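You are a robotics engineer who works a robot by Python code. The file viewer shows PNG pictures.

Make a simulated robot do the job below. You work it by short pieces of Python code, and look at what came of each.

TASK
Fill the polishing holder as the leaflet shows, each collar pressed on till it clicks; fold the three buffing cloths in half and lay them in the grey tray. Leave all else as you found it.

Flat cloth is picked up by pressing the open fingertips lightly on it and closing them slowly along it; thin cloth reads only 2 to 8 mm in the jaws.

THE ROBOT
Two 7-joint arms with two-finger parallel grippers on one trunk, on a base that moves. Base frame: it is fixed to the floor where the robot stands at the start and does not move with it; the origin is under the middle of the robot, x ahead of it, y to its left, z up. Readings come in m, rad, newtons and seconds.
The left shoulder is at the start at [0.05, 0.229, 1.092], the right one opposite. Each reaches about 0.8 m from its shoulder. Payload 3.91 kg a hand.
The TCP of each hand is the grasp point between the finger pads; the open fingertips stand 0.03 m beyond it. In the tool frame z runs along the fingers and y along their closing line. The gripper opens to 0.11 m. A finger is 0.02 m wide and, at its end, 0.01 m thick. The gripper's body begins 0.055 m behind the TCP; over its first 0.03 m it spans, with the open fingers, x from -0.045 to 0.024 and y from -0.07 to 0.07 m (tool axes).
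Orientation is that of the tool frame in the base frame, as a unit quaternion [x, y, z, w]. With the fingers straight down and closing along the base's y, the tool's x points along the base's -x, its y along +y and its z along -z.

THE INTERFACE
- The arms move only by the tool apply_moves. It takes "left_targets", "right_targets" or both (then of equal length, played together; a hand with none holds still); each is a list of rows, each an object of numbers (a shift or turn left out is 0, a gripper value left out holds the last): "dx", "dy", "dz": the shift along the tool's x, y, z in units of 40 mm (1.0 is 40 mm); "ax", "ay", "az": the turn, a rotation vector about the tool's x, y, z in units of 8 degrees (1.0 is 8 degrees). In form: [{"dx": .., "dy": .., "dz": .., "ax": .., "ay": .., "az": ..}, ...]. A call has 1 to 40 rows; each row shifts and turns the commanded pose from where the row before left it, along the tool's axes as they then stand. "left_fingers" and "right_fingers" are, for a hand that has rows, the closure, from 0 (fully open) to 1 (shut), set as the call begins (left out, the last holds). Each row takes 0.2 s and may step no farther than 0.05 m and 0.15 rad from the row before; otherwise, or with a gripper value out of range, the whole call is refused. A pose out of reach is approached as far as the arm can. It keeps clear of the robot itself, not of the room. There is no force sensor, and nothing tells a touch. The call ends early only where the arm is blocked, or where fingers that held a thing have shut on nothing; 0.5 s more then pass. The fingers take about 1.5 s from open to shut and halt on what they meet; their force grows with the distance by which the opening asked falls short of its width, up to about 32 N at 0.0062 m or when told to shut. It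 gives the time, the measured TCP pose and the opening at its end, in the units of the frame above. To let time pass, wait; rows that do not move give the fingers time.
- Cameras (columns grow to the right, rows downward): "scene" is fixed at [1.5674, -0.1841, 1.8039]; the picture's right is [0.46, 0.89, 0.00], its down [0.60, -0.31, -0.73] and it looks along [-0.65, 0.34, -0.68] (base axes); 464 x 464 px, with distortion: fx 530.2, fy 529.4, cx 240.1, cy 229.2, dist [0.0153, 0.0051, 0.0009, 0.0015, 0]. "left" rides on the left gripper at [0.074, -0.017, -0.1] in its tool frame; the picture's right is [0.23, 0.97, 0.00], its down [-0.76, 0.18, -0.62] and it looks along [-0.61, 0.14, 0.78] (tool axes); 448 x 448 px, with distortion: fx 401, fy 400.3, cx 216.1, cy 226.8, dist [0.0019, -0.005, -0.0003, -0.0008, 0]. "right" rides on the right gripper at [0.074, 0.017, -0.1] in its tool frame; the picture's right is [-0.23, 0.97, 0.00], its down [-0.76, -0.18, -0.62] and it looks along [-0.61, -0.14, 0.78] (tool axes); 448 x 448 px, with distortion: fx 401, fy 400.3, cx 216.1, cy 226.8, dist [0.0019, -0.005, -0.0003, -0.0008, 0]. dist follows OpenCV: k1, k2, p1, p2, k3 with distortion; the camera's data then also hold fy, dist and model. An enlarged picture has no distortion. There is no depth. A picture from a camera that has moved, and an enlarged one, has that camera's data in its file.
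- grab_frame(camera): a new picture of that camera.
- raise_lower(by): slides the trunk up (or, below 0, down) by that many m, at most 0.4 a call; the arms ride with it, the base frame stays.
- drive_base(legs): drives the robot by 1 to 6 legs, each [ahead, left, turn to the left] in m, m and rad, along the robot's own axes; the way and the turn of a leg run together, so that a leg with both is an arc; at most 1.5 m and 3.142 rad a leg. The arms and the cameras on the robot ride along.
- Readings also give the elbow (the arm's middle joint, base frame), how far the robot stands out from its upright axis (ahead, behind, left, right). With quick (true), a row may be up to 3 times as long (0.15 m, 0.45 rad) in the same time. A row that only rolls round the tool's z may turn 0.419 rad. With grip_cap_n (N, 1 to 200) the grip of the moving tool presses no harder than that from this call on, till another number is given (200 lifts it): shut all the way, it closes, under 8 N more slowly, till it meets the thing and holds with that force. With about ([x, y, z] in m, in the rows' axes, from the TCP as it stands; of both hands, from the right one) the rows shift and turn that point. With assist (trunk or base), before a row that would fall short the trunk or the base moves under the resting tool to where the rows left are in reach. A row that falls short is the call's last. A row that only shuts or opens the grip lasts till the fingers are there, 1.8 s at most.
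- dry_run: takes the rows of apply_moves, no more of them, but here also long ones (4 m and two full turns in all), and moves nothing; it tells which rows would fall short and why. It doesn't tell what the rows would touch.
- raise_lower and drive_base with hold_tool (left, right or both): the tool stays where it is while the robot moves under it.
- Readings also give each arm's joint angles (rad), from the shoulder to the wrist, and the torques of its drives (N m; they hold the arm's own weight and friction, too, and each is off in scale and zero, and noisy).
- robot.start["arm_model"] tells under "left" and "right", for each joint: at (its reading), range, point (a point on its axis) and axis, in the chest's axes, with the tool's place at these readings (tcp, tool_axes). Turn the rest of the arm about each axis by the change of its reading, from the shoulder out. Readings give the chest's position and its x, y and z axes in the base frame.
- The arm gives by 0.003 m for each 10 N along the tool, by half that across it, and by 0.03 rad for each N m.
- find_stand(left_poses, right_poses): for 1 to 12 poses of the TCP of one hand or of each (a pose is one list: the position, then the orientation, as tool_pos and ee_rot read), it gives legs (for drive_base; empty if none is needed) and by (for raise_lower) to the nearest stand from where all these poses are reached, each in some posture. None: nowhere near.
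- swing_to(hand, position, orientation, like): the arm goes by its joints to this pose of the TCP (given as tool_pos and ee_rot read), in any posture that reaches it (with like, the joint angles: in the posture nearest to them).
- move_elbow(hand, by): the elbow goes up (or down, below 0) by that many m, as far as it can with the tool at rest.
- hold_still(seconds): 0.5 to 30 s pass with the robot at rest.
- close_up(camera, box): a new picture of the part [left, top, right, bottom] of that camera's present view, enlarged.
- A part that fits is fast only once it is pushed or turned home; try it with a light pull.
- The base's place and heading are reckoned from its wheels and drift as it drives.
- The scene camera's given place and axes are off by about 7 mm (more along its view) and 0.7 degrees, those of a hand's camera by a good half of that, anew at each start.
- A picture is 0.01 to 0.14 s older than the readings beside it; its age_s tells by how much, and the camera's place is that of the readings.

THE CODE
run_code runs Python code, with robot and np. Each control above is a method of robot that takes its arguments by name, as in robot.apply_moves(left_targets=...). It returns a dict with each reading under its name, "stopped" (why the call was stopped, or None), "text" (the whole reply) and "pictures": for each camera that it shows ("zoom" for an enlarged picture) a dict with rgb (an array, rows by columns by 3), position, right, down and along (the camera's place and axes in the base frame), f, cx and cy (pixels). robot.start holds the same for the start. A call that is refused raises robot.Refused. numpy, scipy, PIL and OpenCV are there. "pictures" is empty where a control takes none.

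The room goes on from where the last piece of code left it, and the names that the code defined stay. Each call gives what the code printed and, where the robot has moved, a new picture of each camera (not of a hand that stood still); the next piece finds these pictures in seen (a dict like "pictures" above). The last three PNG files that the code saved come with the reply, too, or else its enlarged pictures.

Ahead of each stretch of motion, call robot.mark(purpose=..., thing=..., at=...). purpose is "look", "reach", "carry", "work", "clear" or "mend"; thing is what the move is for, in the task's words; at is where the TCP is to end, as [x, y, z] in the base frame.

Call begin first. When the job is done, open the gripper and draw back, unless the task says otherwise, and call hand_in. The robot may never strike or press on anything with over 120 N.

Request:
begin()

```text
The code runs in /workdir/runs/start0.
clock: 0.0
left_tool_pos: [0.3445, 0.2355, 1.0494]
left_ee_rot: [0.0, 1.0, 0.003, 0.001]
left_opening: 0.11
left_joint angles: [-0.429, 2.255, 0.757, 2.136, 2.197, -1.421, 0.913]
left_joint torques: [7.59, 4.54, 4.1, -3.43, 0.08, 0.02, 0.09]
left_elbow: [0.149, 0.461, 1.274]
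right_tool_pos: [0.4146, -0.0436, 0.9901]
right_ee_rot: [0.001, 1.0, -0.001, 0.004]
right_opening: 0.11
right_joint angles: [1.716, 0.4, -1.461, 1.77, -1.414, 1.707, -1.754]
right_joint torques: [14.42, -0.2, 6.43, -0.42, 0.05, 0.08, 0.08]
right_elbow: [0.3399, -0.331, 1.1358]
trunk travel left (down, up): [-0.312, 0.191]
robot x, y, heading: [-0.0021, 0.0003, -0.002]
stands out: [0.46, 0.3, 0.54, 0.39]
chest position: [0.0001, 0.0001, 1.092]
chest axes: [[1.0, 0.0, 0.0], [0.0, 1.0, 0.0], [0.0, 0.0, 1.0]]
at 0 s; pictures: scene, right, left
```

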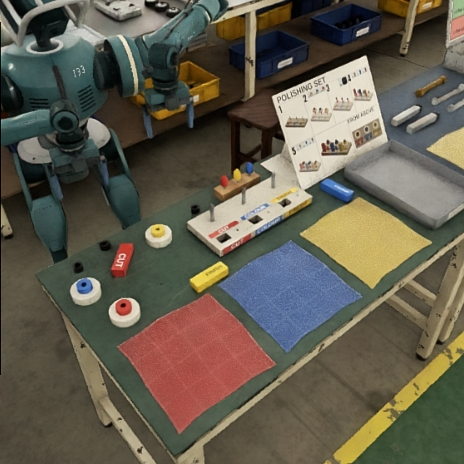

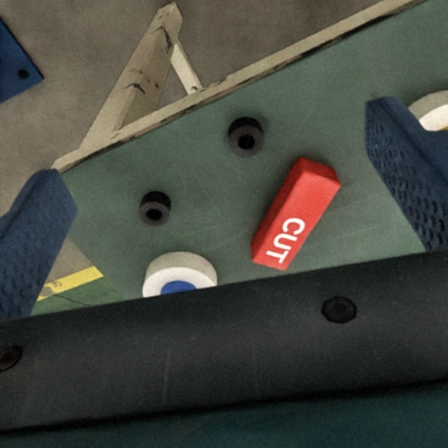

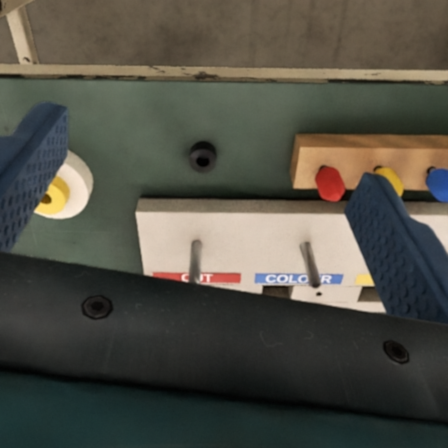

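```python
from PIL import Image
def save(p,name,scale=1):
    im=Image.fromarray(p['rgb'].astype(np.uint8))
    if scale!=1: im=im.resize((im.width*scale,im.height*scale),Image.LANCZOS)
    im.save(name)
r=robot.close_up(camera='scene',box=[265,50,400,195])
z=r['pictures']['zoom']; print(z['rgb'].shape, {k:v for k,v in z.items() if k!='rgb'}); save(z,'a.png',2)
r=robot.close_up(camera='scene',box=[175,145,325,295]); save(r['pictures']['zoom'],'b.png',2)
r=robot.close_up(camera='scene',box=[50,195,200,345]); save(r['pictures']['zoom'],'c.png',2)
print(robot.start.keys()); print(robot.start['arm_model']); print(robot.start['text'])
print({k:v for k,v in robot.start['pictures']['scene'].items() if k!='rgb'})
```

```text
(464, 464, 3) {'position': array([ 1.5674, -0.1841,  1.8039]), 'right': array([0.4589, 0.8885, 0.    ]), 'down': array([ 0.6032, -0.3115, -0.7342]), 'along': array([-0.6524,  0.3369, -0.6789]), 'f': 1695.9, 'cx': -62.7, 'cy': 573.5, 'age_s': 0.025}
dict_keys(['stopped', 'text', 'clock', 'left_tool_pos', 'left_ee_rot', 'left_opening', 'left_joint angles', 'left_joint torques', 'left_elbow', 'right_tool_pos', 'right_ee_rot', 'right_opening', 'right_joint angles', 'right_joint torques', 'right_elbow', 'trunk travel left (down, up)', 'robot x, y, heading', 'stands out', 'chest position', 'chest axes', 'pictures', 'arm_model'])
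{'left': {'at': [-0.42918, 2.25479, 0.75765, 2.13593, 2.19702, -1.42017, 0.91316], 'range': [[-1.15192, 2.96706], [-0.40143, 2.56563], [-2.56563, 2.56563], [0.03491, 2.51327], [-2.86234, 2.86234], [-2.00713, 2.00713], [-3.00197, 3.00197]], 'point': [[0.05, 0.1646, 0.0], [0.05, 0.229, 0.0], [0.0745, 0.3011, 0.0534], [0.1492, 0.4606, 0.1817], [0.2211, 0.394, 0.1786], [0.3443, 0.2345, 0.1472], [0.3444, 0.2348, 0.0922]], 'axis': [[0.0, -1.0, 0.0], [0.9093, 0.0, -0.4162], [-0.263, -0.7751, -0.5745], [0.3905, 0.459, -0.798], [-0.6042, 0.7818, 0.1541], [-0.7917, -0.6109, -0.0044], [-0.001, -0.006, 1.0]], 'slides': [False, False, False, False, False, False, False], 'tcp': [0.3445, 0.2356, -0.0428], 'tool_axes': [[-1.0, 0.0004, -0.001], [0.0004, 1.0, 0.006], [0.001, 0.006, -1.0]]}, 'right': {'at': [1.71548, 0.40003, -1.46136, 1.76976, -1.41337, 1.70623, -1.75336], 'range': [[-1.15192, 2.96706], [-0.40143, 2.56563], [-2.56563, 2.56563], [0.03491, 2.51327], [-2.86234, 2.86234], [-2.00713, 2.00713], [-3.00197, 3.00197]], 'point': [[0.05, -0.1646, 0.0], [0.05, -0.229, 0.0], [0.1348, -0.2652, 0.0124], [0.3399, -0.3314, 0.0444], [0.3765, -0.2419, 0.0606], [0.4132, -0.0431, 0.088], [0.4136, -0.0432, 0.033]], 'axis': [[0.0, -1.0, 0.0], [0.1442, 0.0, -0.9896], [0.9114, -0.3894, 0.1328], [-0.1854, -0.1006, 0.9775], [0.18, 0.9744, 0.1344], [-0.9832, 0.1826, -0.0073], [0.0071, -0.002, -1.0]], 'slides': [False, False, False, False, False, False, False], 'tcp': [0.4146, -0.0435, -0.102], 'tool_axes': [[-1.0, 0.0011, -0.0071], [0.0012, 1.0, -0.002], [0.0071, -0.002, -1.0]]}}
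clock: 0.0
left_tool_pos: [0.3445, 0.2355, 1.0494]
left_ee_rot: [0.0, 1.0, 0.003, 0.001]
left_opening: 0.11
left_joint angles: [-0.429, 2.255, 0.757, 2.136, 2.197, -1.421, 0.913]
left_joint torques: [7.59, 4.54, 4.1, -3.43, 0.08, 0.02, 0.09]
left_elbow: [0.149, 0.461, 1.274]
right_tool_pos: [0.4146, -0.0436, 0.9901]
right_ee_rot: [0.001, 1.0, -0.001, 0.004]
right_opening: 0.11
right_joint angles: [1.716, 0.4, -1.461, 1.77, -1.414, 1.707, -1.754]
right_joint torques: [14.42, -0.2, 6.43, -0.42, 0.05, 0.08, 0.08]
right_elbow: [0.3399, -0.331, 1.1358]
trunk travel left (down, up): [-0.312, 0.191]
robot x, y, heading: [-0.0021, 0.0003, -0.002]
stands out: [0.46, 0.3, 0.54, 0.39]
chest position: [0.0001, 0.0001, 1.092]
chest axes: [[1.0, 0.0, 0.0], [0.0, 1.0, 0.0], [0.0, 0.0, 1.0]]
{'position': array([ 1.5674, -0.1841,  1.8039]), 'right': array([0.4589, 0.8885, 0.    ]), 'down': array([ 0.6032, -0.3115, -0.7342]), 'along': array([-0.6524,  0.3369, -0.6789]), 'f': 530.2, 'cx': 240.1, 'cy': 229.2, 'fy': 529.4, 'dist': array([0.0153, 0.0051, 0.0009, 0.0015, 0.    ]), 'model': 'radial', 'age_s': 0.025}
at 0 s; pictures: a.png, b.png, c.png
```

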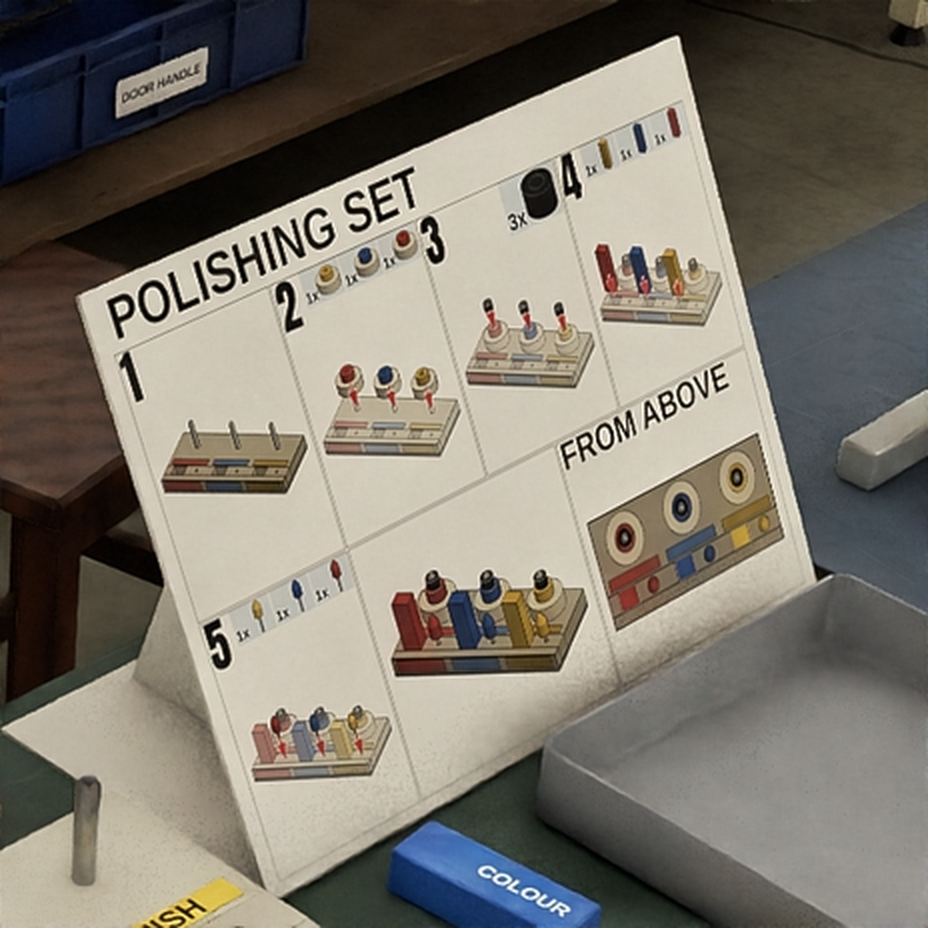

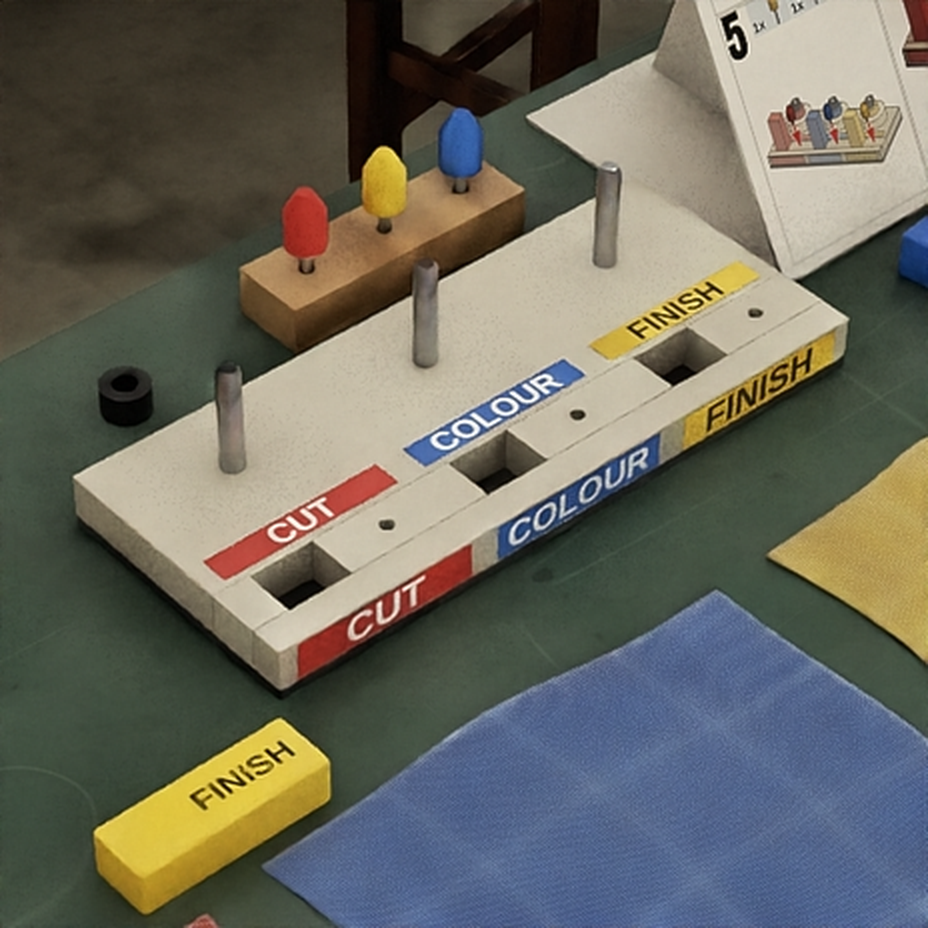

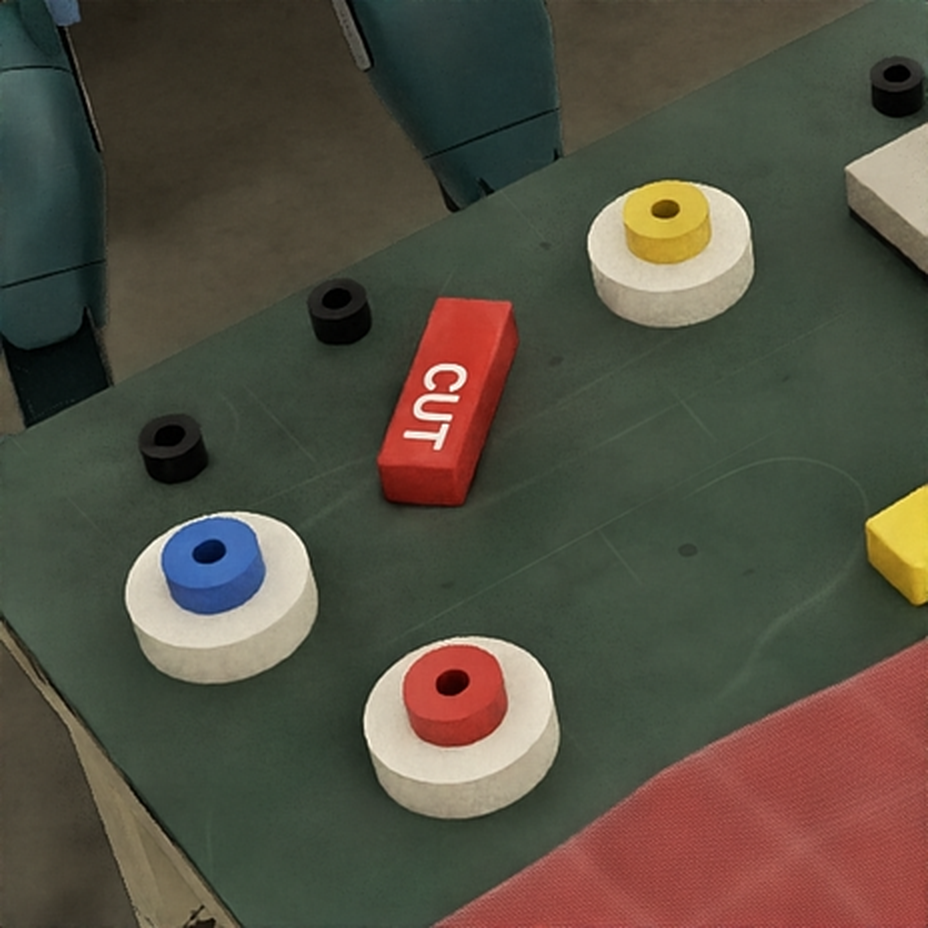

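```python
r=robot.close_up(camera='scene',box=[275,80,345,150]); save(r['pictures']['zoom'],'a.png',2)
r=robot.close_up(camera='scene',box=[325,58,385,118]); save(r['pictures']['zoom'],'b.png',2)
r=robot.close_up(camera='scene',box=[318,105,388,175]); save(r['pictures']['zoom'],'c.png',2)
```

```text
at 0 s; pictures: a.png, b.png, c.png
```

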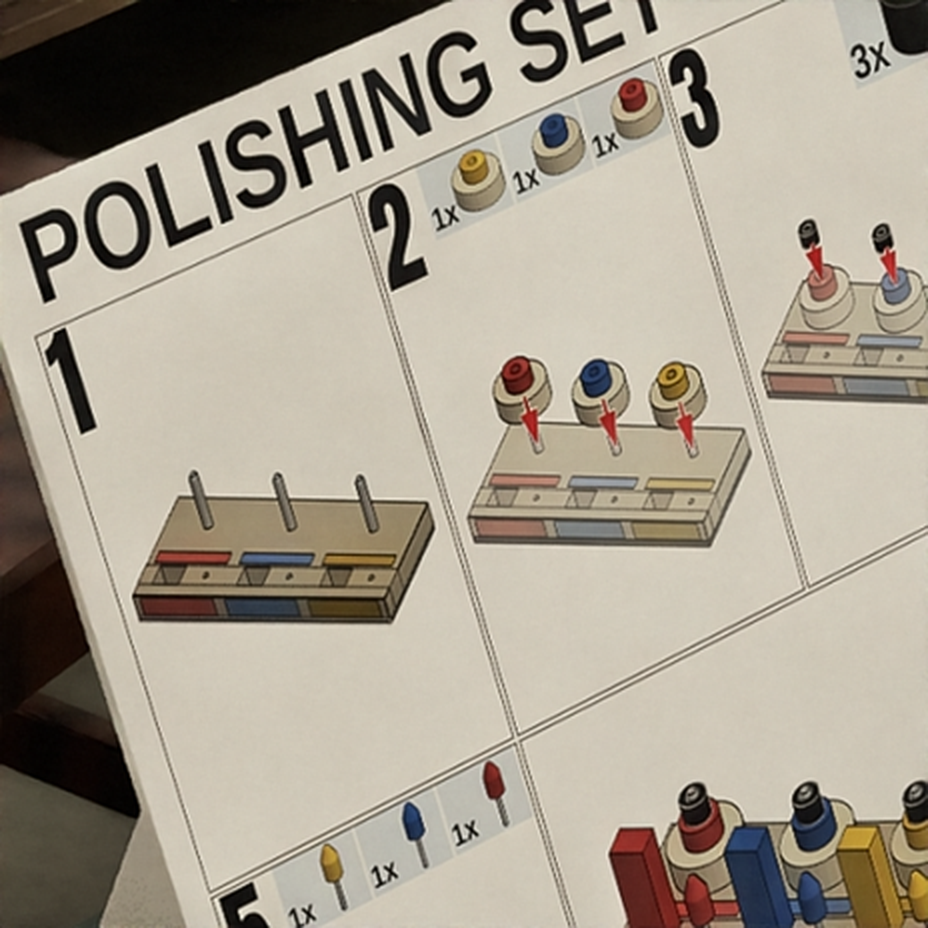

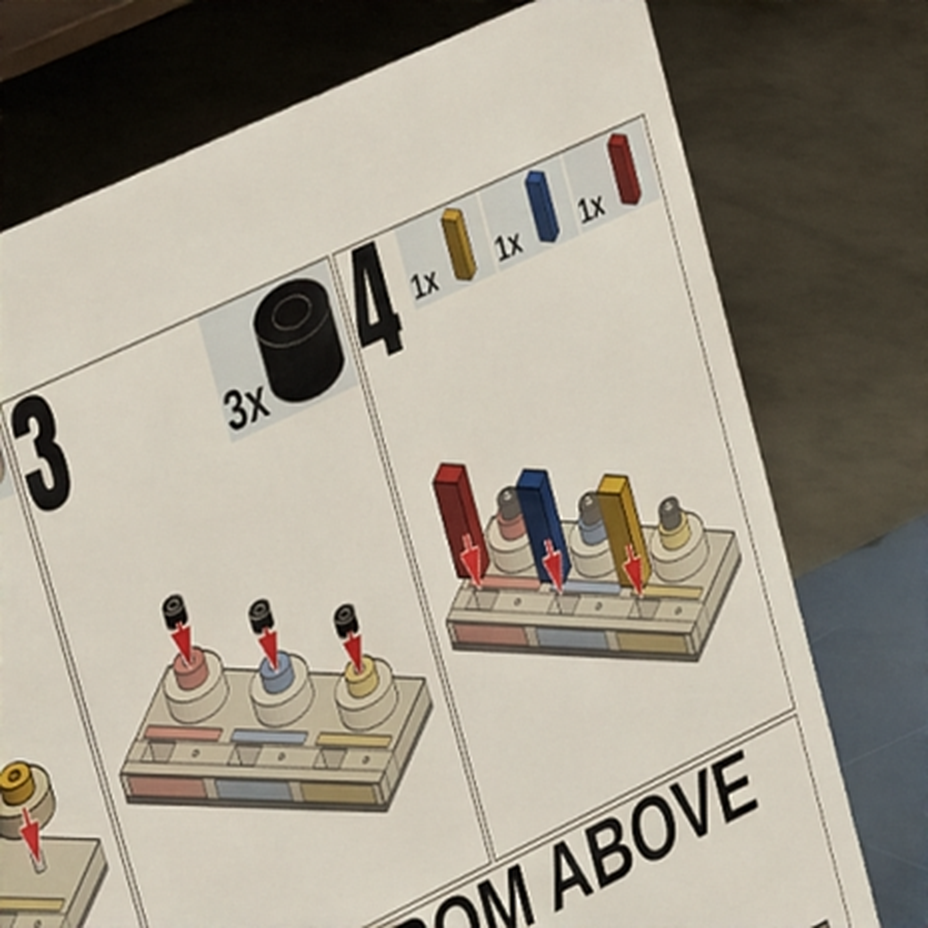

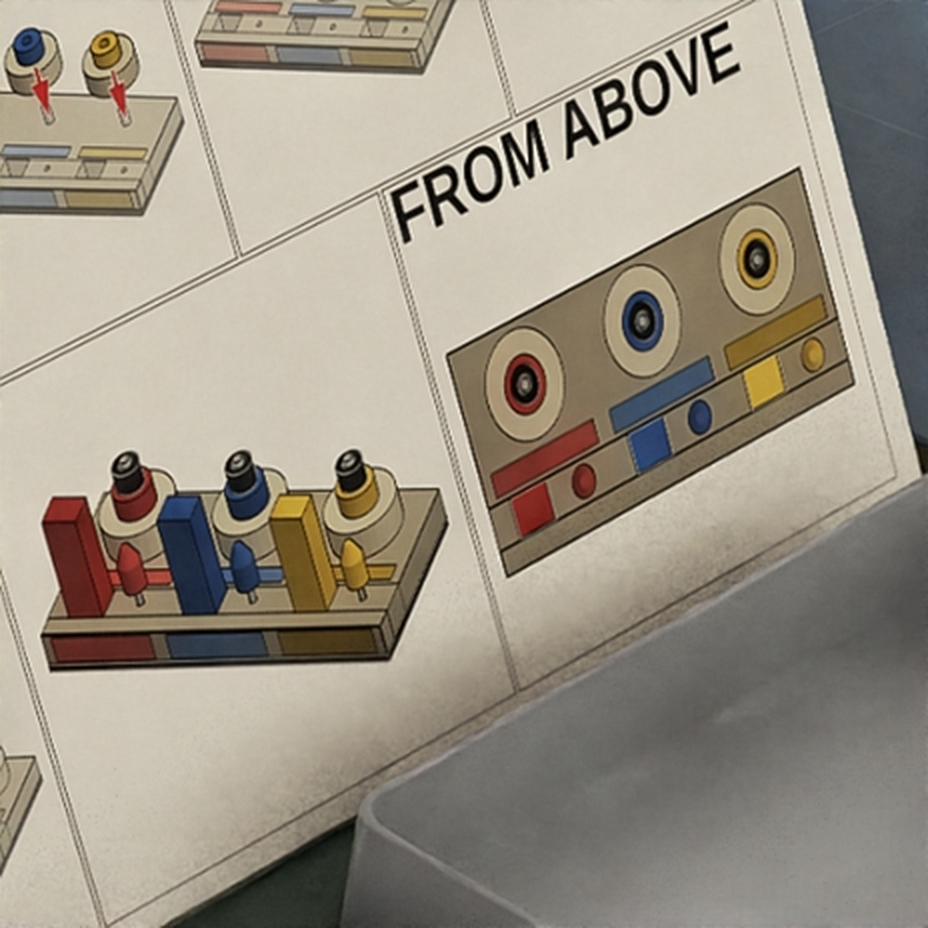

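```python
r=robot.close_up(camera='scene',box=[285,130,345,190]); save(r['pictures']['zoom'],'a.png',2)
r=robot.close_up(camera='scene',box=[284,110,464,290]); save(r['pictures']['zoom'],'b.png',2)
r=robot.close_up(camera='scene',box=[105,180,385,460]); save(r['pictures']['zoom'],'c.png',2)
```

```text
at 0 s; pictures: a.png, b.png, c.png
```

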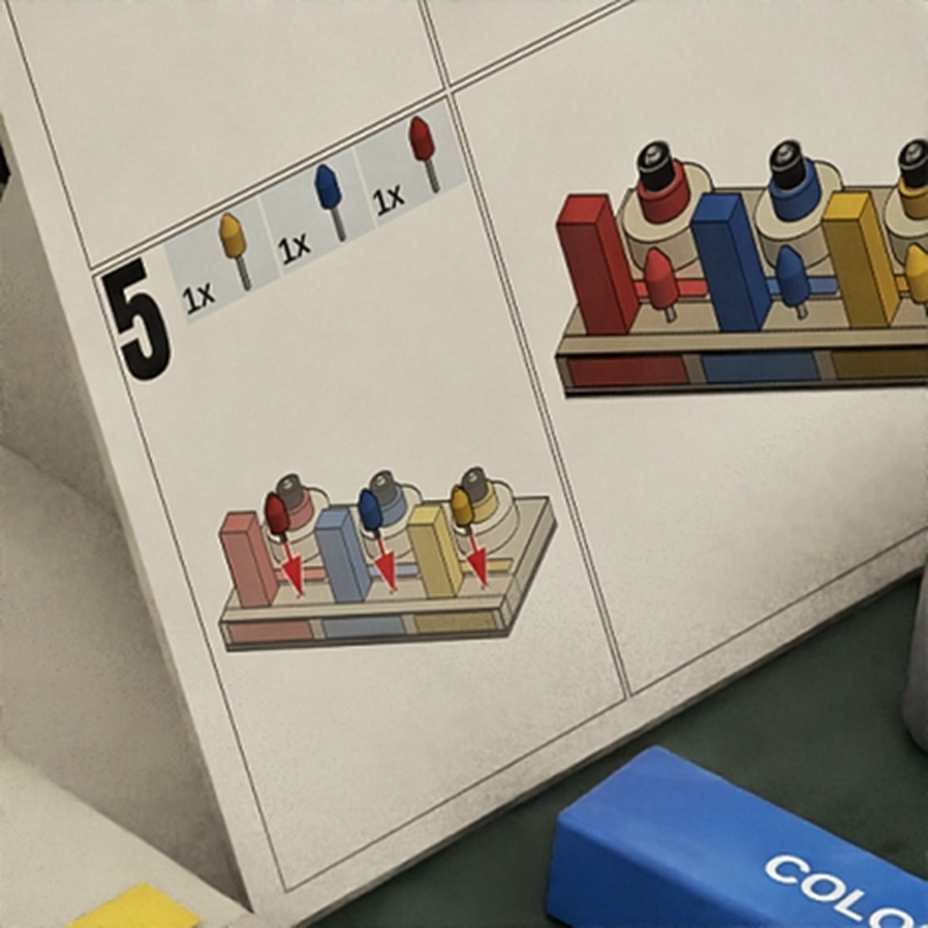

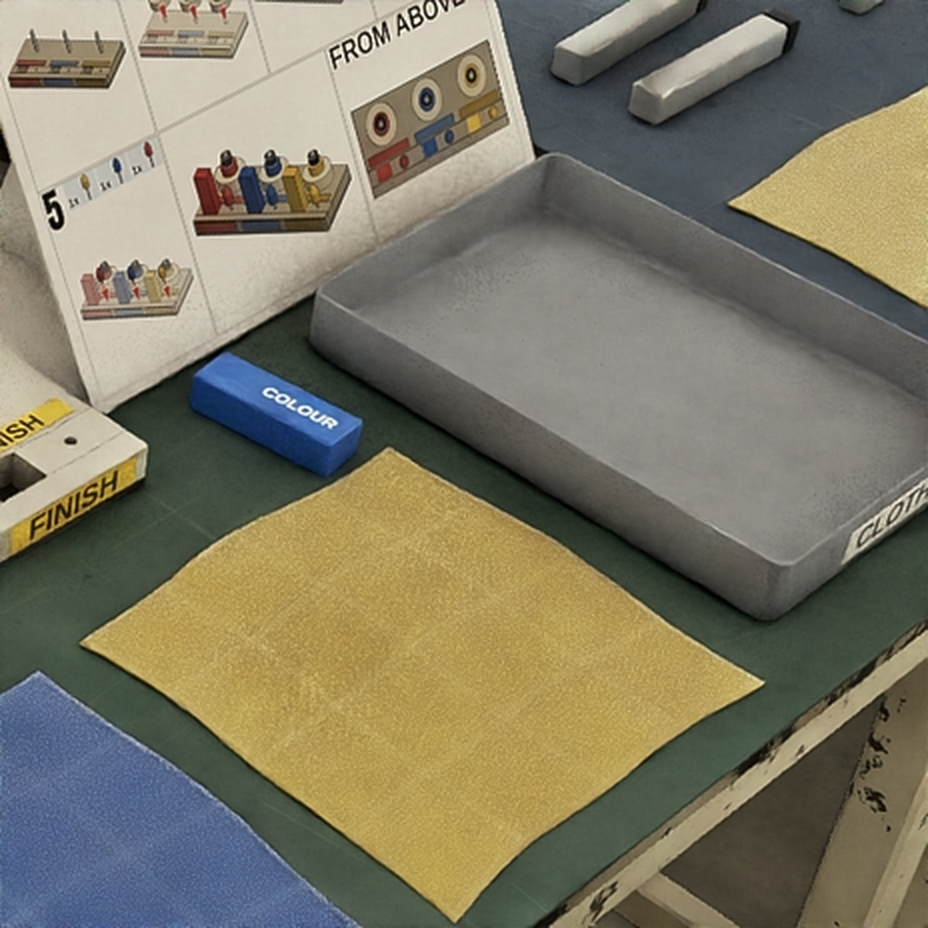

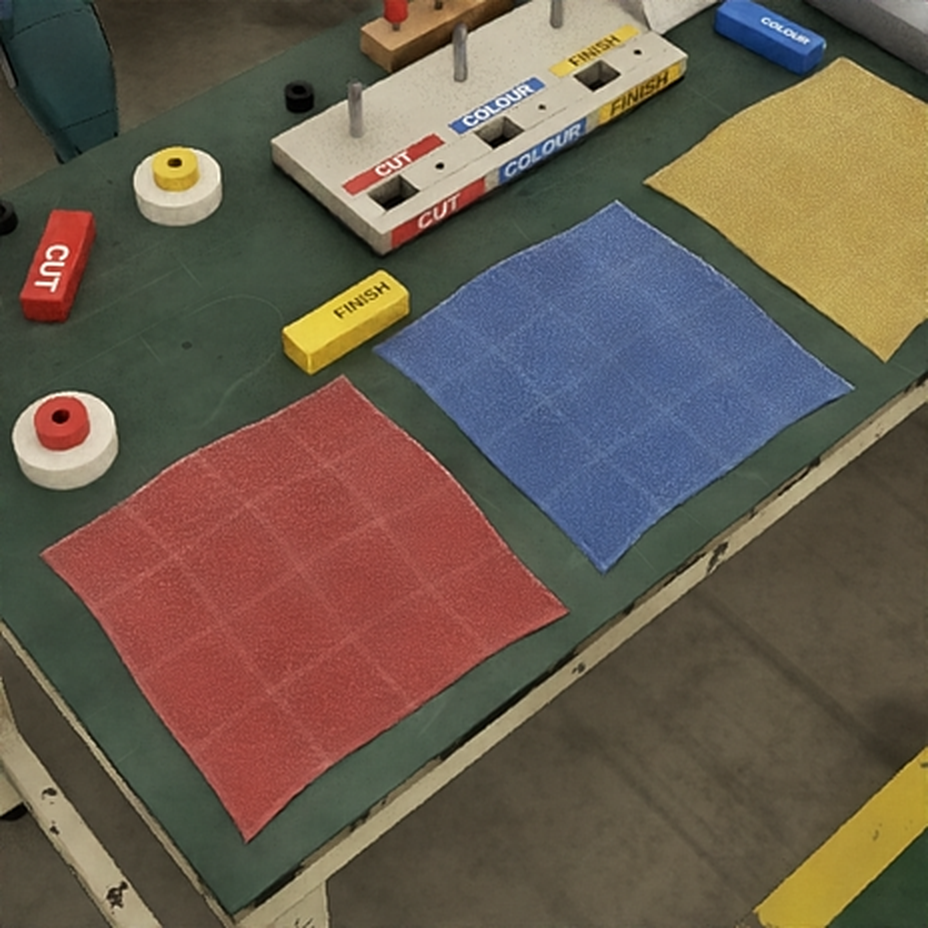

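```python
import cv2, json
from scipy.spatial.transform import Rotation as Rot
np.set_printoptions(precision=4,suppress=True,linewidth=160)
def camR(p): 
    M=np.array([p['right'],p['down'],p['along']],float).T
    U,S,Vt=np.linalg.svd(M); return U@Vt
def Kof(p): return np.array([[p['f'],0,p['cx']],[0,p.get('fy',p['f']),p['cy']],[0,0,1.]])
def ray(p,u,v):
    if 'dist' in p and p['dist'] is not None:
        x,y=cv2.undistortPoints(np.array([[[u,v]]],float),Kof(p),np.array(p['dist'],float))[0,0]
    else: x,y=(u-p['cx'])/p['f'],(v-p['cy'])/p.get('fy',p['f'])
    d=camR(p)@np.array([x,y,1.]); return np.array(p['position'],float),d/np.linalg.norm(d)
def proj(p,P):
    P=np.atleast_2d(np.array(P,float)); q=(P-np.array(p['position']))@camR(p)
    d=np.array(p['dist'],float) if 'dist' in p and p['dist'] is not None else np.zeros(5)
    uv,_=cv2.projectPoints(q.reshape(-1,1,3),np.zeros(3),np.zeros(3),Kof(p),d)
    return uv.reshape(-1,2) if len(P)>1 else uv.reshape(2)
def onz(p,u,v,z):
    o,d=ray(p,u,v); return o+d*(z-o[2])/d[2]
def tri(rays):
    A=np.zeros((3,3));b=np.zeros(3)
    for o,d in rays:
        M=np.eye(3)-np.outer(d,d);A+=M;b+=M@o
    X=np.linalg.solve(A,b)
    return X,[float(np.linalg.norm((np.eye(3)-np.outer(d,d))@(X-o))) for o,d in rays]
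def zoom(cam,box,name=None,scale=2):
    z=robot.close_up(camera=cam,box=[int(b) for b in box])['pictures']['zoom']
    if name: save(z,name,scale)
    return z
def s2(u,scale=2): return (u+0.5)/scale-0.5
P0=robot.start['pictures']
for c in ['left','right']: print({k:v for k,v in P0[c].items() if k!='rgb'})
zl0=zoom('left',[120,110,330,320],'a.png')
zl1=zoom('left',[268,110,448,290],'b.png')
zr0=zoom('right',[125,95,355,325],'c.png')
```

```text
{'position': array([0.2708, 0.2179, 1.1486]), 'right': array([-0.2282,  0.9736,  0.0044]), 'down': array([0.7608, 0.1754, 0.6249]), 'along': array([ 0.6076,  0.146 , -0.7807]), 'f': 401.0, 'cx': 216.1, 'cy': 226.8, 'fy': 400.3, 'dist': array([ 0.0019, -0.005 , -0.0003, -0.0008,  0.    ]), 'model': 'radial', 'age_s': 0.043}
{'position': array([ 0.3404, -0.0249,  1.0904]), 'right': array([ 0.2269,  0.9739, -0.0013]), 'down': array([ 0.7573, -0.1755,  0.6291]), 'along': array([ 0.6125, -0.1438, -0.7773]), 'f': 401.0, 'cx': 216.1, 'cy': 226.8, 'fy': 400.3, 'dist': array([ 0.0019, -0.005 , -0.0003, -0.0008,  0.    ]), 'model': 'radial', 'age_s': 0.046}
at 0 s; pictures: a.png, b.png, c.png
```

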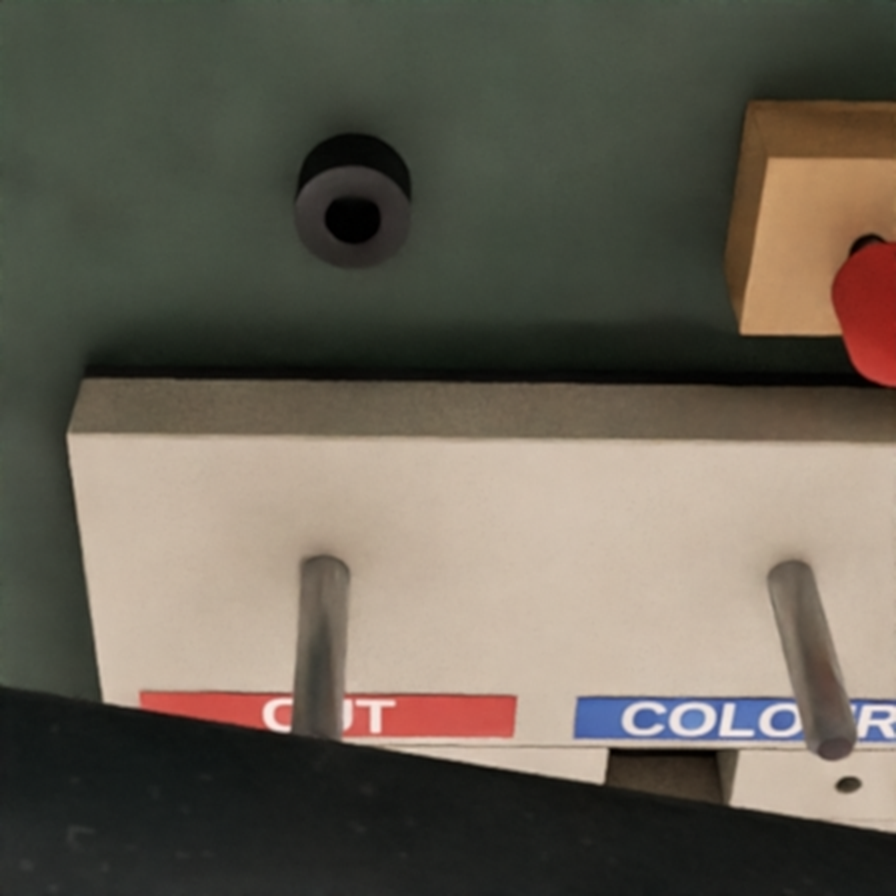

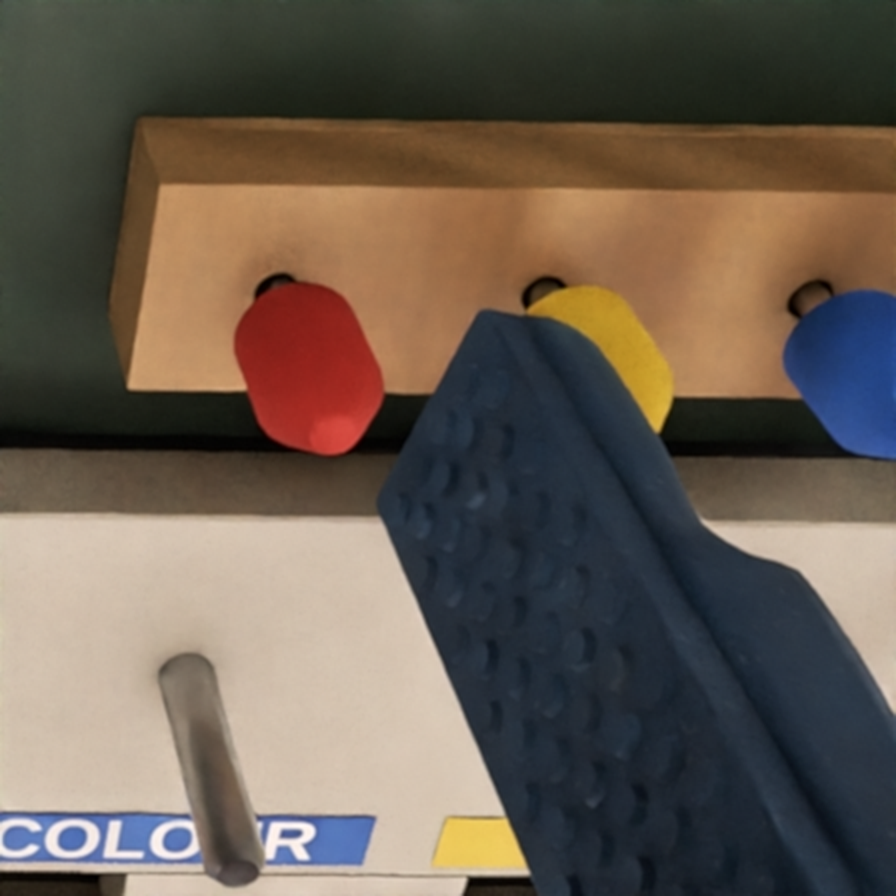

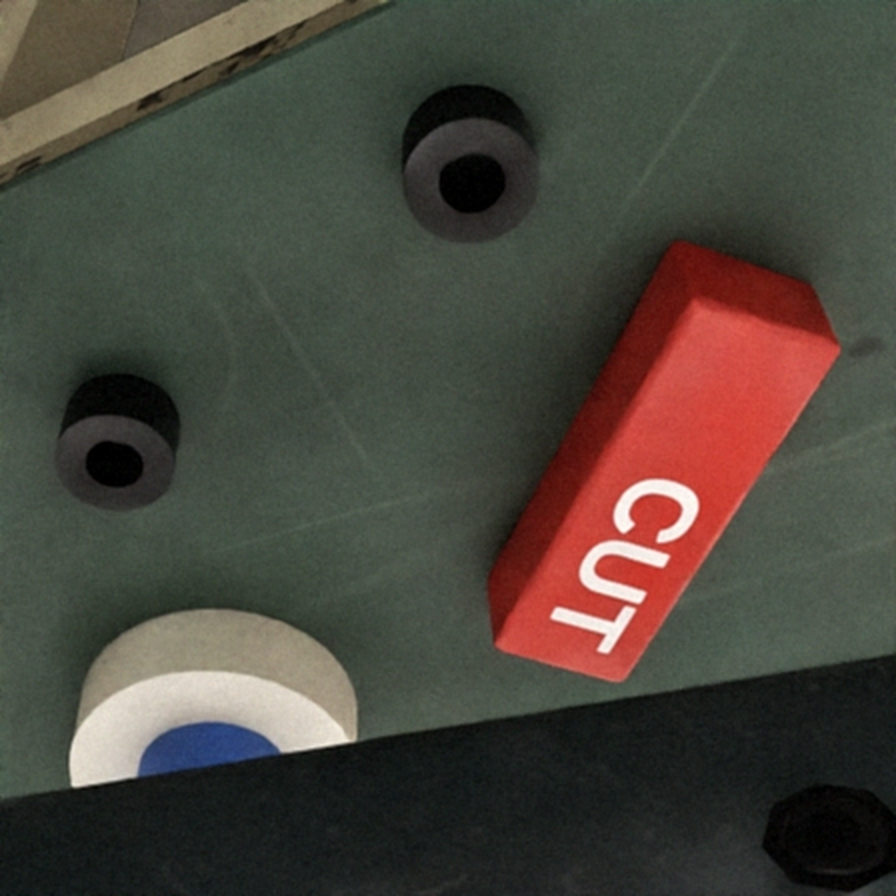

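```python
zs1=zoom('scene',[175,145,325,295])
zs2=zoom('scene',[50,195,200,345])
def R2(z,u,v): return ray(z,s2(u),s2(v))
pairs={
'collarL':[(zl0,353,217),(zs1,125,383)],
'holder corner':[(zl0,68,434),(zs1,74,477)],
'pin1 base':[(zl0,325,573),(zs1,233,466)],
'pin2 base':[(zl0,791,579),(zs1,426,361)],
'pin2 top':[(zl0,833,746),(zs1,425,264)],
'hole2':[(zl0,848,785),(zs1,577,414)],
'red lbl a':[(zl0,140,691),(zs1,204,562)],
'red lbl b':[(zl0,517,695),(zs1,378,464)],
'red lbl c':[(zl0,514,738),(zs1,398,481)],
'blue lbl a':[(zl0,577,696),(zs1,404,449)],
'blue lbl d':[(zl0,574,739),(zs1,423,466)],
'block a':[(zl1,159,183),(zs1,240,268)],
'block b':[(zl1,127,389),(zs1,294,311)],
'redpt tip':[(zl1,333,434),(zs1,305,191)],
'collarA':[(zr0,471,182),(zs2,339,297)],
'collarB':[(zr0,115,463),(zs2,171,434)],
'cut1':[(zr0,696,299),(zs2,439,298)],
'cut2':[(zr0,839,347),(zs2,512,303)],
'cut3':[(zr0,624,682),(zs2,457,467)],
'cut4':[(zr0,497,648),(zs2,378,461)],
}
for k,v in pairs.items():
    X,e=tri([R2(*a) for a in v]); print(k,X,np.round(e,4))
zs3=zoom('scene',[180,185,255,260],'a.png')
zs4=zoom('scene',[240,160,315,235],'b.png')
zs5=zoom('scene',[205,150,275,220],'c.png')
```

```text
collarL [0.4603 0.2455 0.8036] [0.0055 0.0055]
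holder corner [0.526  0.1911 0.8178] [0.0041 0.0041]
pin1 base [0.5532 0.2585 0.8199] [0.0053 0.0053]
pin2 base [0.5265 0.3718 0.8212] [0.0073 0.0073]
pin2 top [0.5259 0.3709 0.8791] [0.0072 0.0072]
hole2 [0.5934 0.4144 0.8233] [0.0071 0.0071]
red lbl a [0.6056 0.2191 0.8206] [0.0044 0.0044]
red lbl b [0.5826 0.3169 0.8215] [0.0056 0.0056]
red lbl c [0.5976 0.3197 0.8225] [0.0061 0.0061]
blue lbl a [0.5788 0.3322 0.8218] [0.006 0.006]
blue lbl d [0.5936 0.335  0.8228] [0.0068 0.0068]
block a [0.4188 0.3262 0.8162] [0.0068 0.0068]
block b [0.4616 0.3349 0.8175] [0.0073 0.0073]
redpt tip [0.4348 0.3545 0.8649] [0.0073 0.0073]
collarA [ 0.4874 -0.0367  0.804 ] [0.0011 0.0011]
collarB [ 0.5373 -0.1259  0.8067] [0.0015 0.0015]
cut1 [0.5184 0.0019 0.8141] [0.003 0.003]
cut2 [0.5362 0.0293 0.8149] [0.0035 0.0035]
cut3 [ 0.6216 -0.0245  0.8181] [0.0017 0.0017]
cut4 [ 0.6035 -0.0526  0.8179] [0.0012 0.0012]
at 0 s; pictures: a.png, b.png, c.png
```

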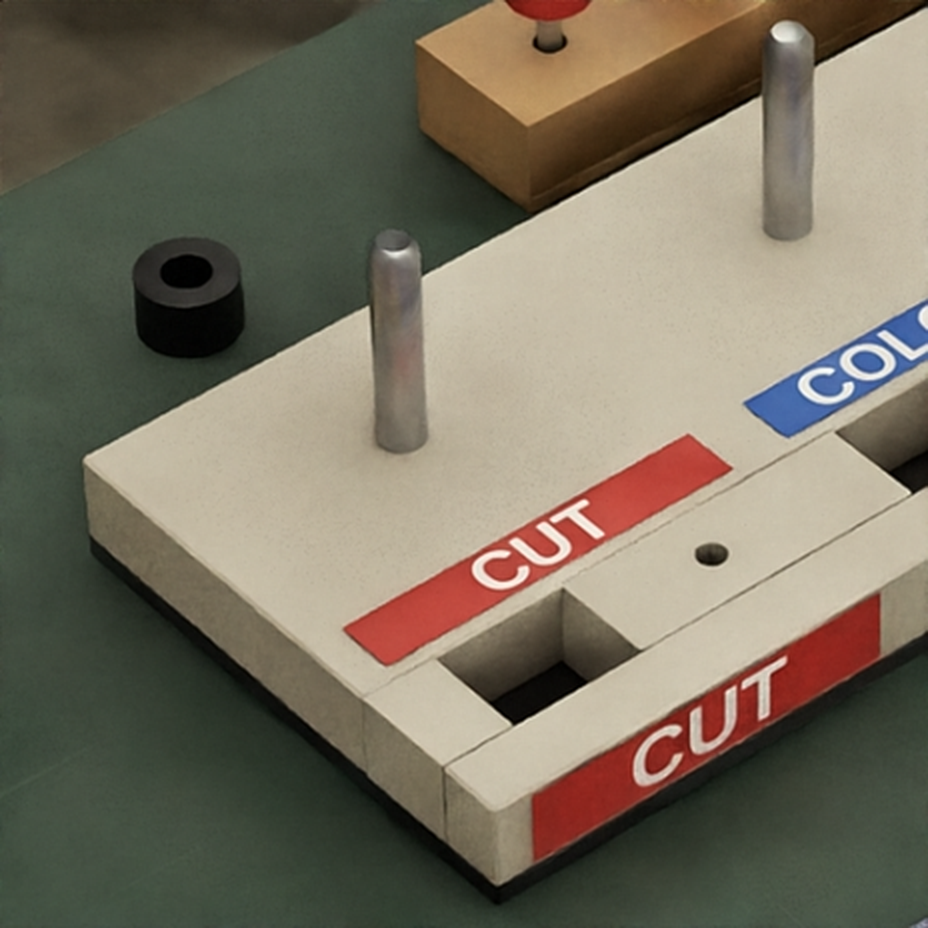

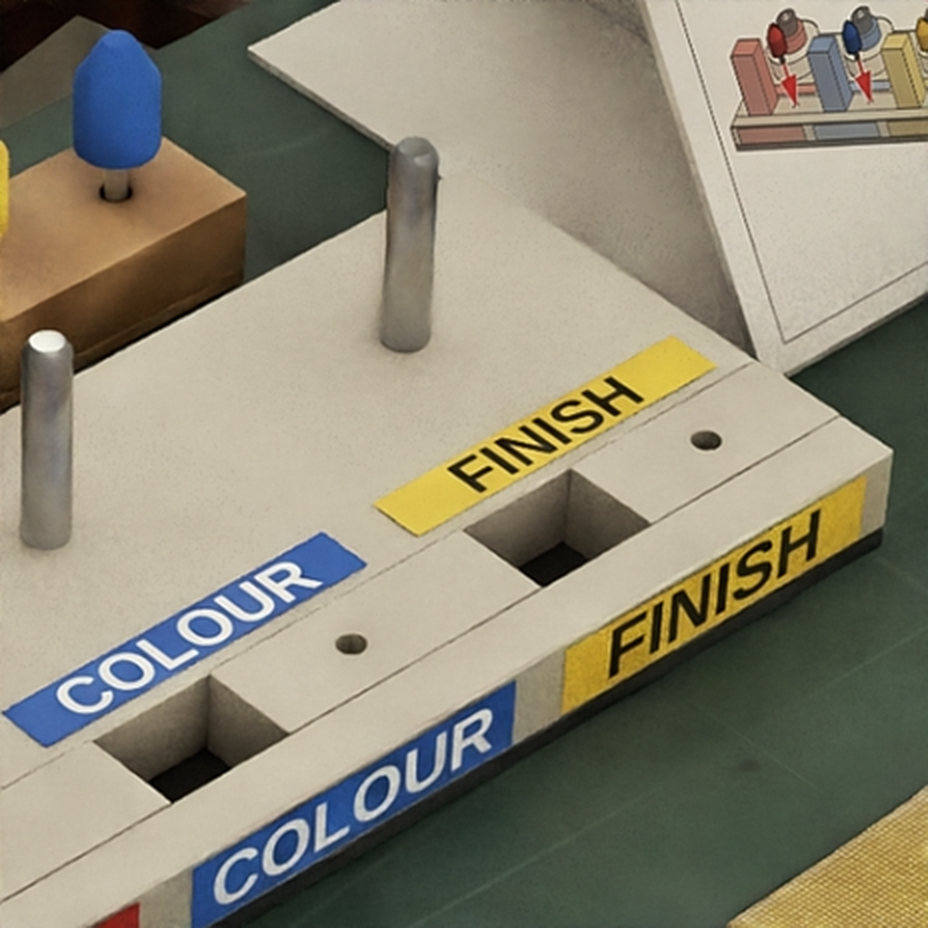

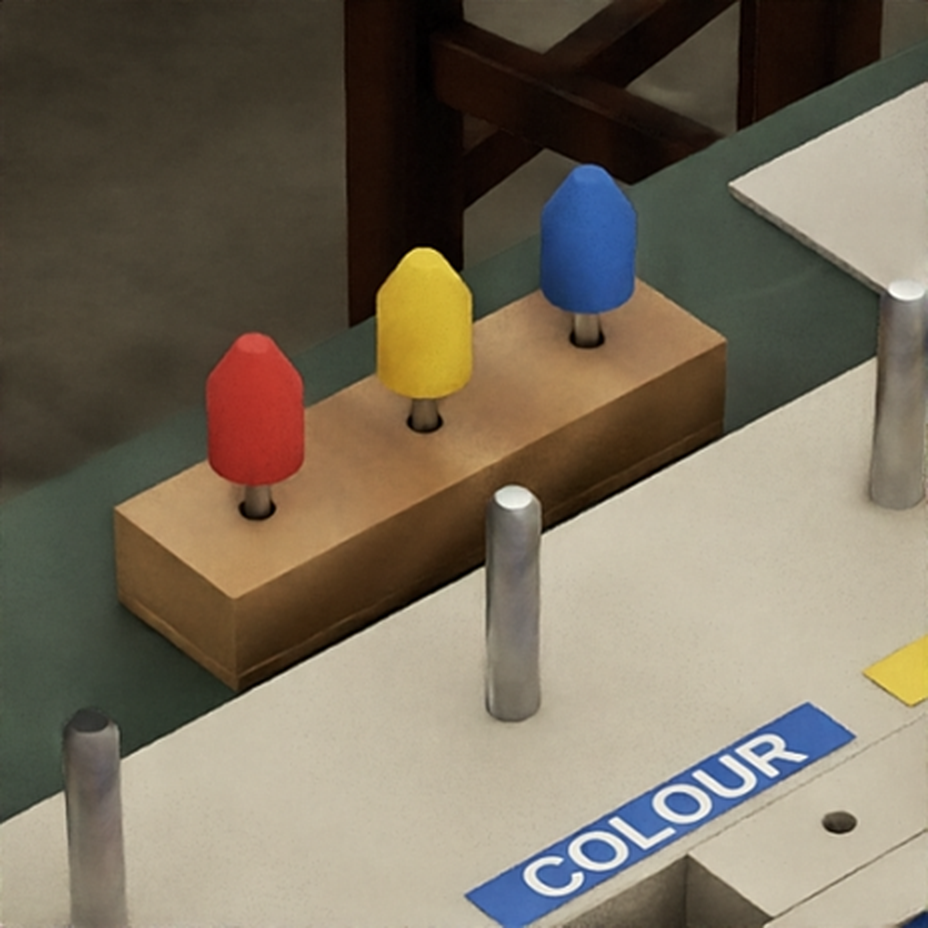

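```python
from scipy.optimize import least_squares
def corr(p,d):
    # d: position shift (3), rotvec in base (3)
    q=dict(p); Rm=Rot.from_rotvec(d[3:6]).as_matrix()@camR(p)
    q['position']=np.array(p['position'])+d[:3]; q['right'],q['down'],q['along']=Rm[:,0],Rm[:,1],Rm[:,2]
    return q
obs=[]
cam_of={id(zl0):'L',id(zl1):'L',id(zr0):'R',id(zs1):'S',id(zs2):'S',id(zs3):'S',id(zs4):'S',id(zs5):'S'}
for k,v in pairs.items():
    for z,u,vv in v: obs.append((k,z,u,vv))
obs+= [('collarL',zs3,187,270),('holder corner',zs3,84,461),('pin1 base',zs3,402,437),('pin2 base',zs3,788,226),('pin2 top',zs3,788,32),
 ('red lbl a',zs3,343,628),('red lbl b',zs3,688,434),('red lbl c',zs3,733,468),('blue lbl a',zs3,743,404),('blue lbl d',zs3,787,437),('hole2',zs4,350,644),
 ('block a',zs5,115,508),('block b',zs5,235,597),('redpt tip',zs5,253,343),
 ('blue lbl b',zl1,377,816),('blue lbl b',zs4,322,532),('blue lbl c',zl1,364,865),('blue lbl c',zs4,367,566),('yel lbl a',zl1,445,817),('yel lbl a',zs4,374,503),('yel lbl d',zl1,432,867),('yel lbl d',zs4,418,536),
 ('bh1',zl1,277,292),('bh1',zs5,257,509),('bh2',zl1,545,296),('bh2',zs5,425,422),('bh3',zl1,811,300),('bh3',zs5,587,339)]
names=sorted(set(o[0] for o in obs))
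X0={k:tri([R2(z,u,v) for kk,z,u,v in obs if kk==k])[0] for k in names}
plane=['holder corner','pin1 base','pin2 base','hole2','red lbl a','red lbl b','red lbl c','blue lbl a','blue lbl d','blue lbl b','blue lbl c','yel lbl a','yel lbl d']
def res(x):
    D={'S':x[0:6],'L':x[6:12],'R':x[12:18]}; X=dict(zip(names,x[18:].reshape(-1,3)))
    r=[]
    for k,z,u,v in obs:
        r+=list((proj(corr(z,D[cam_of[id(z)]]),X[k])-[s2(u),s2(v)])/0.8)
    r+=list(x[0:3]/0.006)+list(x[3:6]/0.008)
    for o in (6,12): r+=list(x[o:o+3]/0.0035)+list(x[o+3:o+6]/0.006)
    zm=np.mean([X[k][2] for k in plane]); r+=[(X[k][2]-zm)/0.0003 for k in plane]
    for grp in (['collarL','collarA','collarB'],['cut1','cut2','cut3','cut4'],['block a','block b','bh1','bh2','bh3']):
        zm=np.mean([X[k][2] for k in grp]); r+=[(X[k][2]-zm)/0.0005 for k in grp]
    r+=list((X['pin2 top']-X['pin2 base'])[:2]/0.0005)
    return np.array(r)
x0=np.r_[np.zeros(18),np.array([X0[k] for k in names]).ravel()]
s=least_squares(res,x0,loss='soft_l1',x_scale=0.001)
print(s.cost,s.x[:18].reshape(3,6))
XX=dict(zip(names,s.x[18:].reshape(-1,3)))
for k in names: print(k,XX[k])
DS=s.x[:6]; DL=s.x[6:12]; DR=s.x[12:18]
zs6=zoom('scene',[0,0,300,300],'a.png')
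```

```text
13.895067745918741 [[ 0.0003  0.0003  0.0001 -0.0015  0.0135 -0.0062]
 [-0.0004 -0.0015  0.0031 -0.0111  0.0027  0.0028]
 [ 0.0003  0.0013 -0.0031  0.0022  0.0014 -0.0008]]
bh1 [0.4281 0.3524 0.8321]
bh2 [0.4174 0.4005 0.8322]
bh3 [0.4068 0.4484 0.8321]
block a [0.4125 0.3239 0.832 ]
block b [0.4545 0.3333 0.8321]
blue lbl a [0.5701 0.3308 0.8333]
blue lbl b [0.548  0.4267 0.8333]
blue lbl c [0.5634 0.4302 0.8332]
blue lbl d [0.585  0.3342 0.8334]
collarA [ 0.4773 -0.033   0.8205]
collarB [ 0.5249 -0.1193  0.8205]
collarL [0.4525 0.2447 0.8205]
cut1 [0.5072 0.0047 0.8286]
cut2 [0.5247 0.0311 0.8285]
cut3 [ 0.6074 -0.0212  0.8286]
cut4 [ 0.5895 -0.0484  0.8288]
holder corner [0.5167 0.1916 0.833 ]
hole2 [0.5857 0.4126 0.8331]
pin1 base [0.5438 0.2579 0.8333]
pin2 base [0.5186 0.3698 0.8333]
pin2 top [0.5184 0.3698 0.8899]
red lbl a [0.5952 0.2191 0.8333]
red lbl b [0.5734 0.3152 0.8333]
red lbl c [0.5886 0.3186 0.8334]
redpt tip [0.4282 0.3525 0.8783]
yel lbl a [0.5448 0.4422 0.8333]
yel lbl d [0.5601 0.4458 0.8333]
at 0 s; pictures: a.png
```

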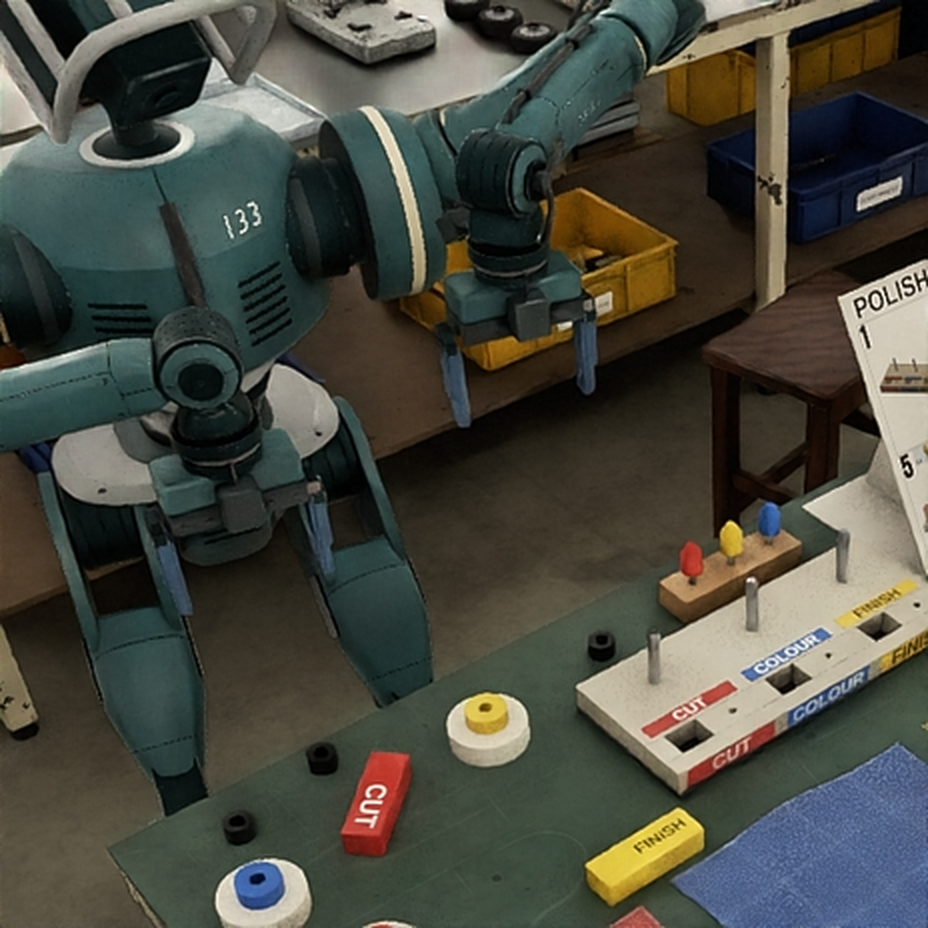

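```python
zf1=zoom('scene',[130,60,205,140],'a.png')
zf2=zoom('scene',[40,130,120,210],'b.png')
zf3=zoom('left',[0,0,448,448],'c.png')
zf4=zoom('right',[0,0,448,448])
def toolT(r,h): return np.array(r[h+'_tool_pos'],float),Rot.from_quat(r[h+'_ee_rot']).as_matrix()
for h,z,zz in (('left',zf1,zf3),('right',zf2,zf4)):
    p,Rm=toolT(robot.start,h)
    for sy in (-1,1):
        for sx in (-1,1):
            for yy in (0.055,0.065):
                P=p+Rm@np.array([sx*0.01,sy*yy,0.03]); print(h,sx,sy,yy,proj(corr(z,DS),P)*2+0.5,proj(z,P)*2+0.5,proj(zz,P)*2+0.5)
```

```text
left -1 -1 0.055 [312.1005 903.4212] [319.0081 821.4854] [127.0288 324.1053]
left -1 -1 0.065 [272.1295 914.5958] [278.8623 832.313 ] [ 70.4696 312.9831]
left 1 -1 0.055 [282.0462 863.4164] [289.1848 781.0129] [126.6643 221.8717]
left 1 -1 0.065 [242.3678 874.3979] [249.3311 791.6508] [ 64.9481 208.6505]
left -1 1 0.055 [739.8614 783.8327] [748.7233 705.588 ] [684.1141 433.6544]
left -1 1 0.065 [777.6969 773.2551] [786.739  695.3349] [729.5075 442.5809]
left 1 1 0.055 [706.7797 745.8667] [715.8755 667.1181] [728.8061 350.8665]
left 1 1 0.065 [744.3566 735.4669] [753.6327 657.0397] [777.4165 361.2801]
right -1 -1 0.055 [273.3863 801.7806] [273.6664 711.7131] [174.942  428.8286]
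right -1 -1 0.065 [227.6964 815.2286] [227.848  724.7375] [129.8999 437.537 ]
right 1 -1 0.055 [251.6383 752.3056] [252.1688 661.9358] [130.573  346.2857]
right 1 -1 0.065 [206.3417 765.498 ] [206.7418 674.7102] [ 82.3619 356.4483]
right -1 1 0.055 [761.1772 658.2076] [762.9439 572.6305] [727.0859 322.0776]
right -1 1 0.065 [804.2193 645.5389] [806.1273 560.3551] [783.0783 311.2521]
right 1 1 0.055 [735.3704 611.421 ] [737.4049 525.4847] [726.9851 220.5665]
right 1 1 0.065 [778.0667 598.9859] [780.2438 513.4381] [788.0322 207.6982]
at 0 s; pictures: a.png, b.png, c.png
```

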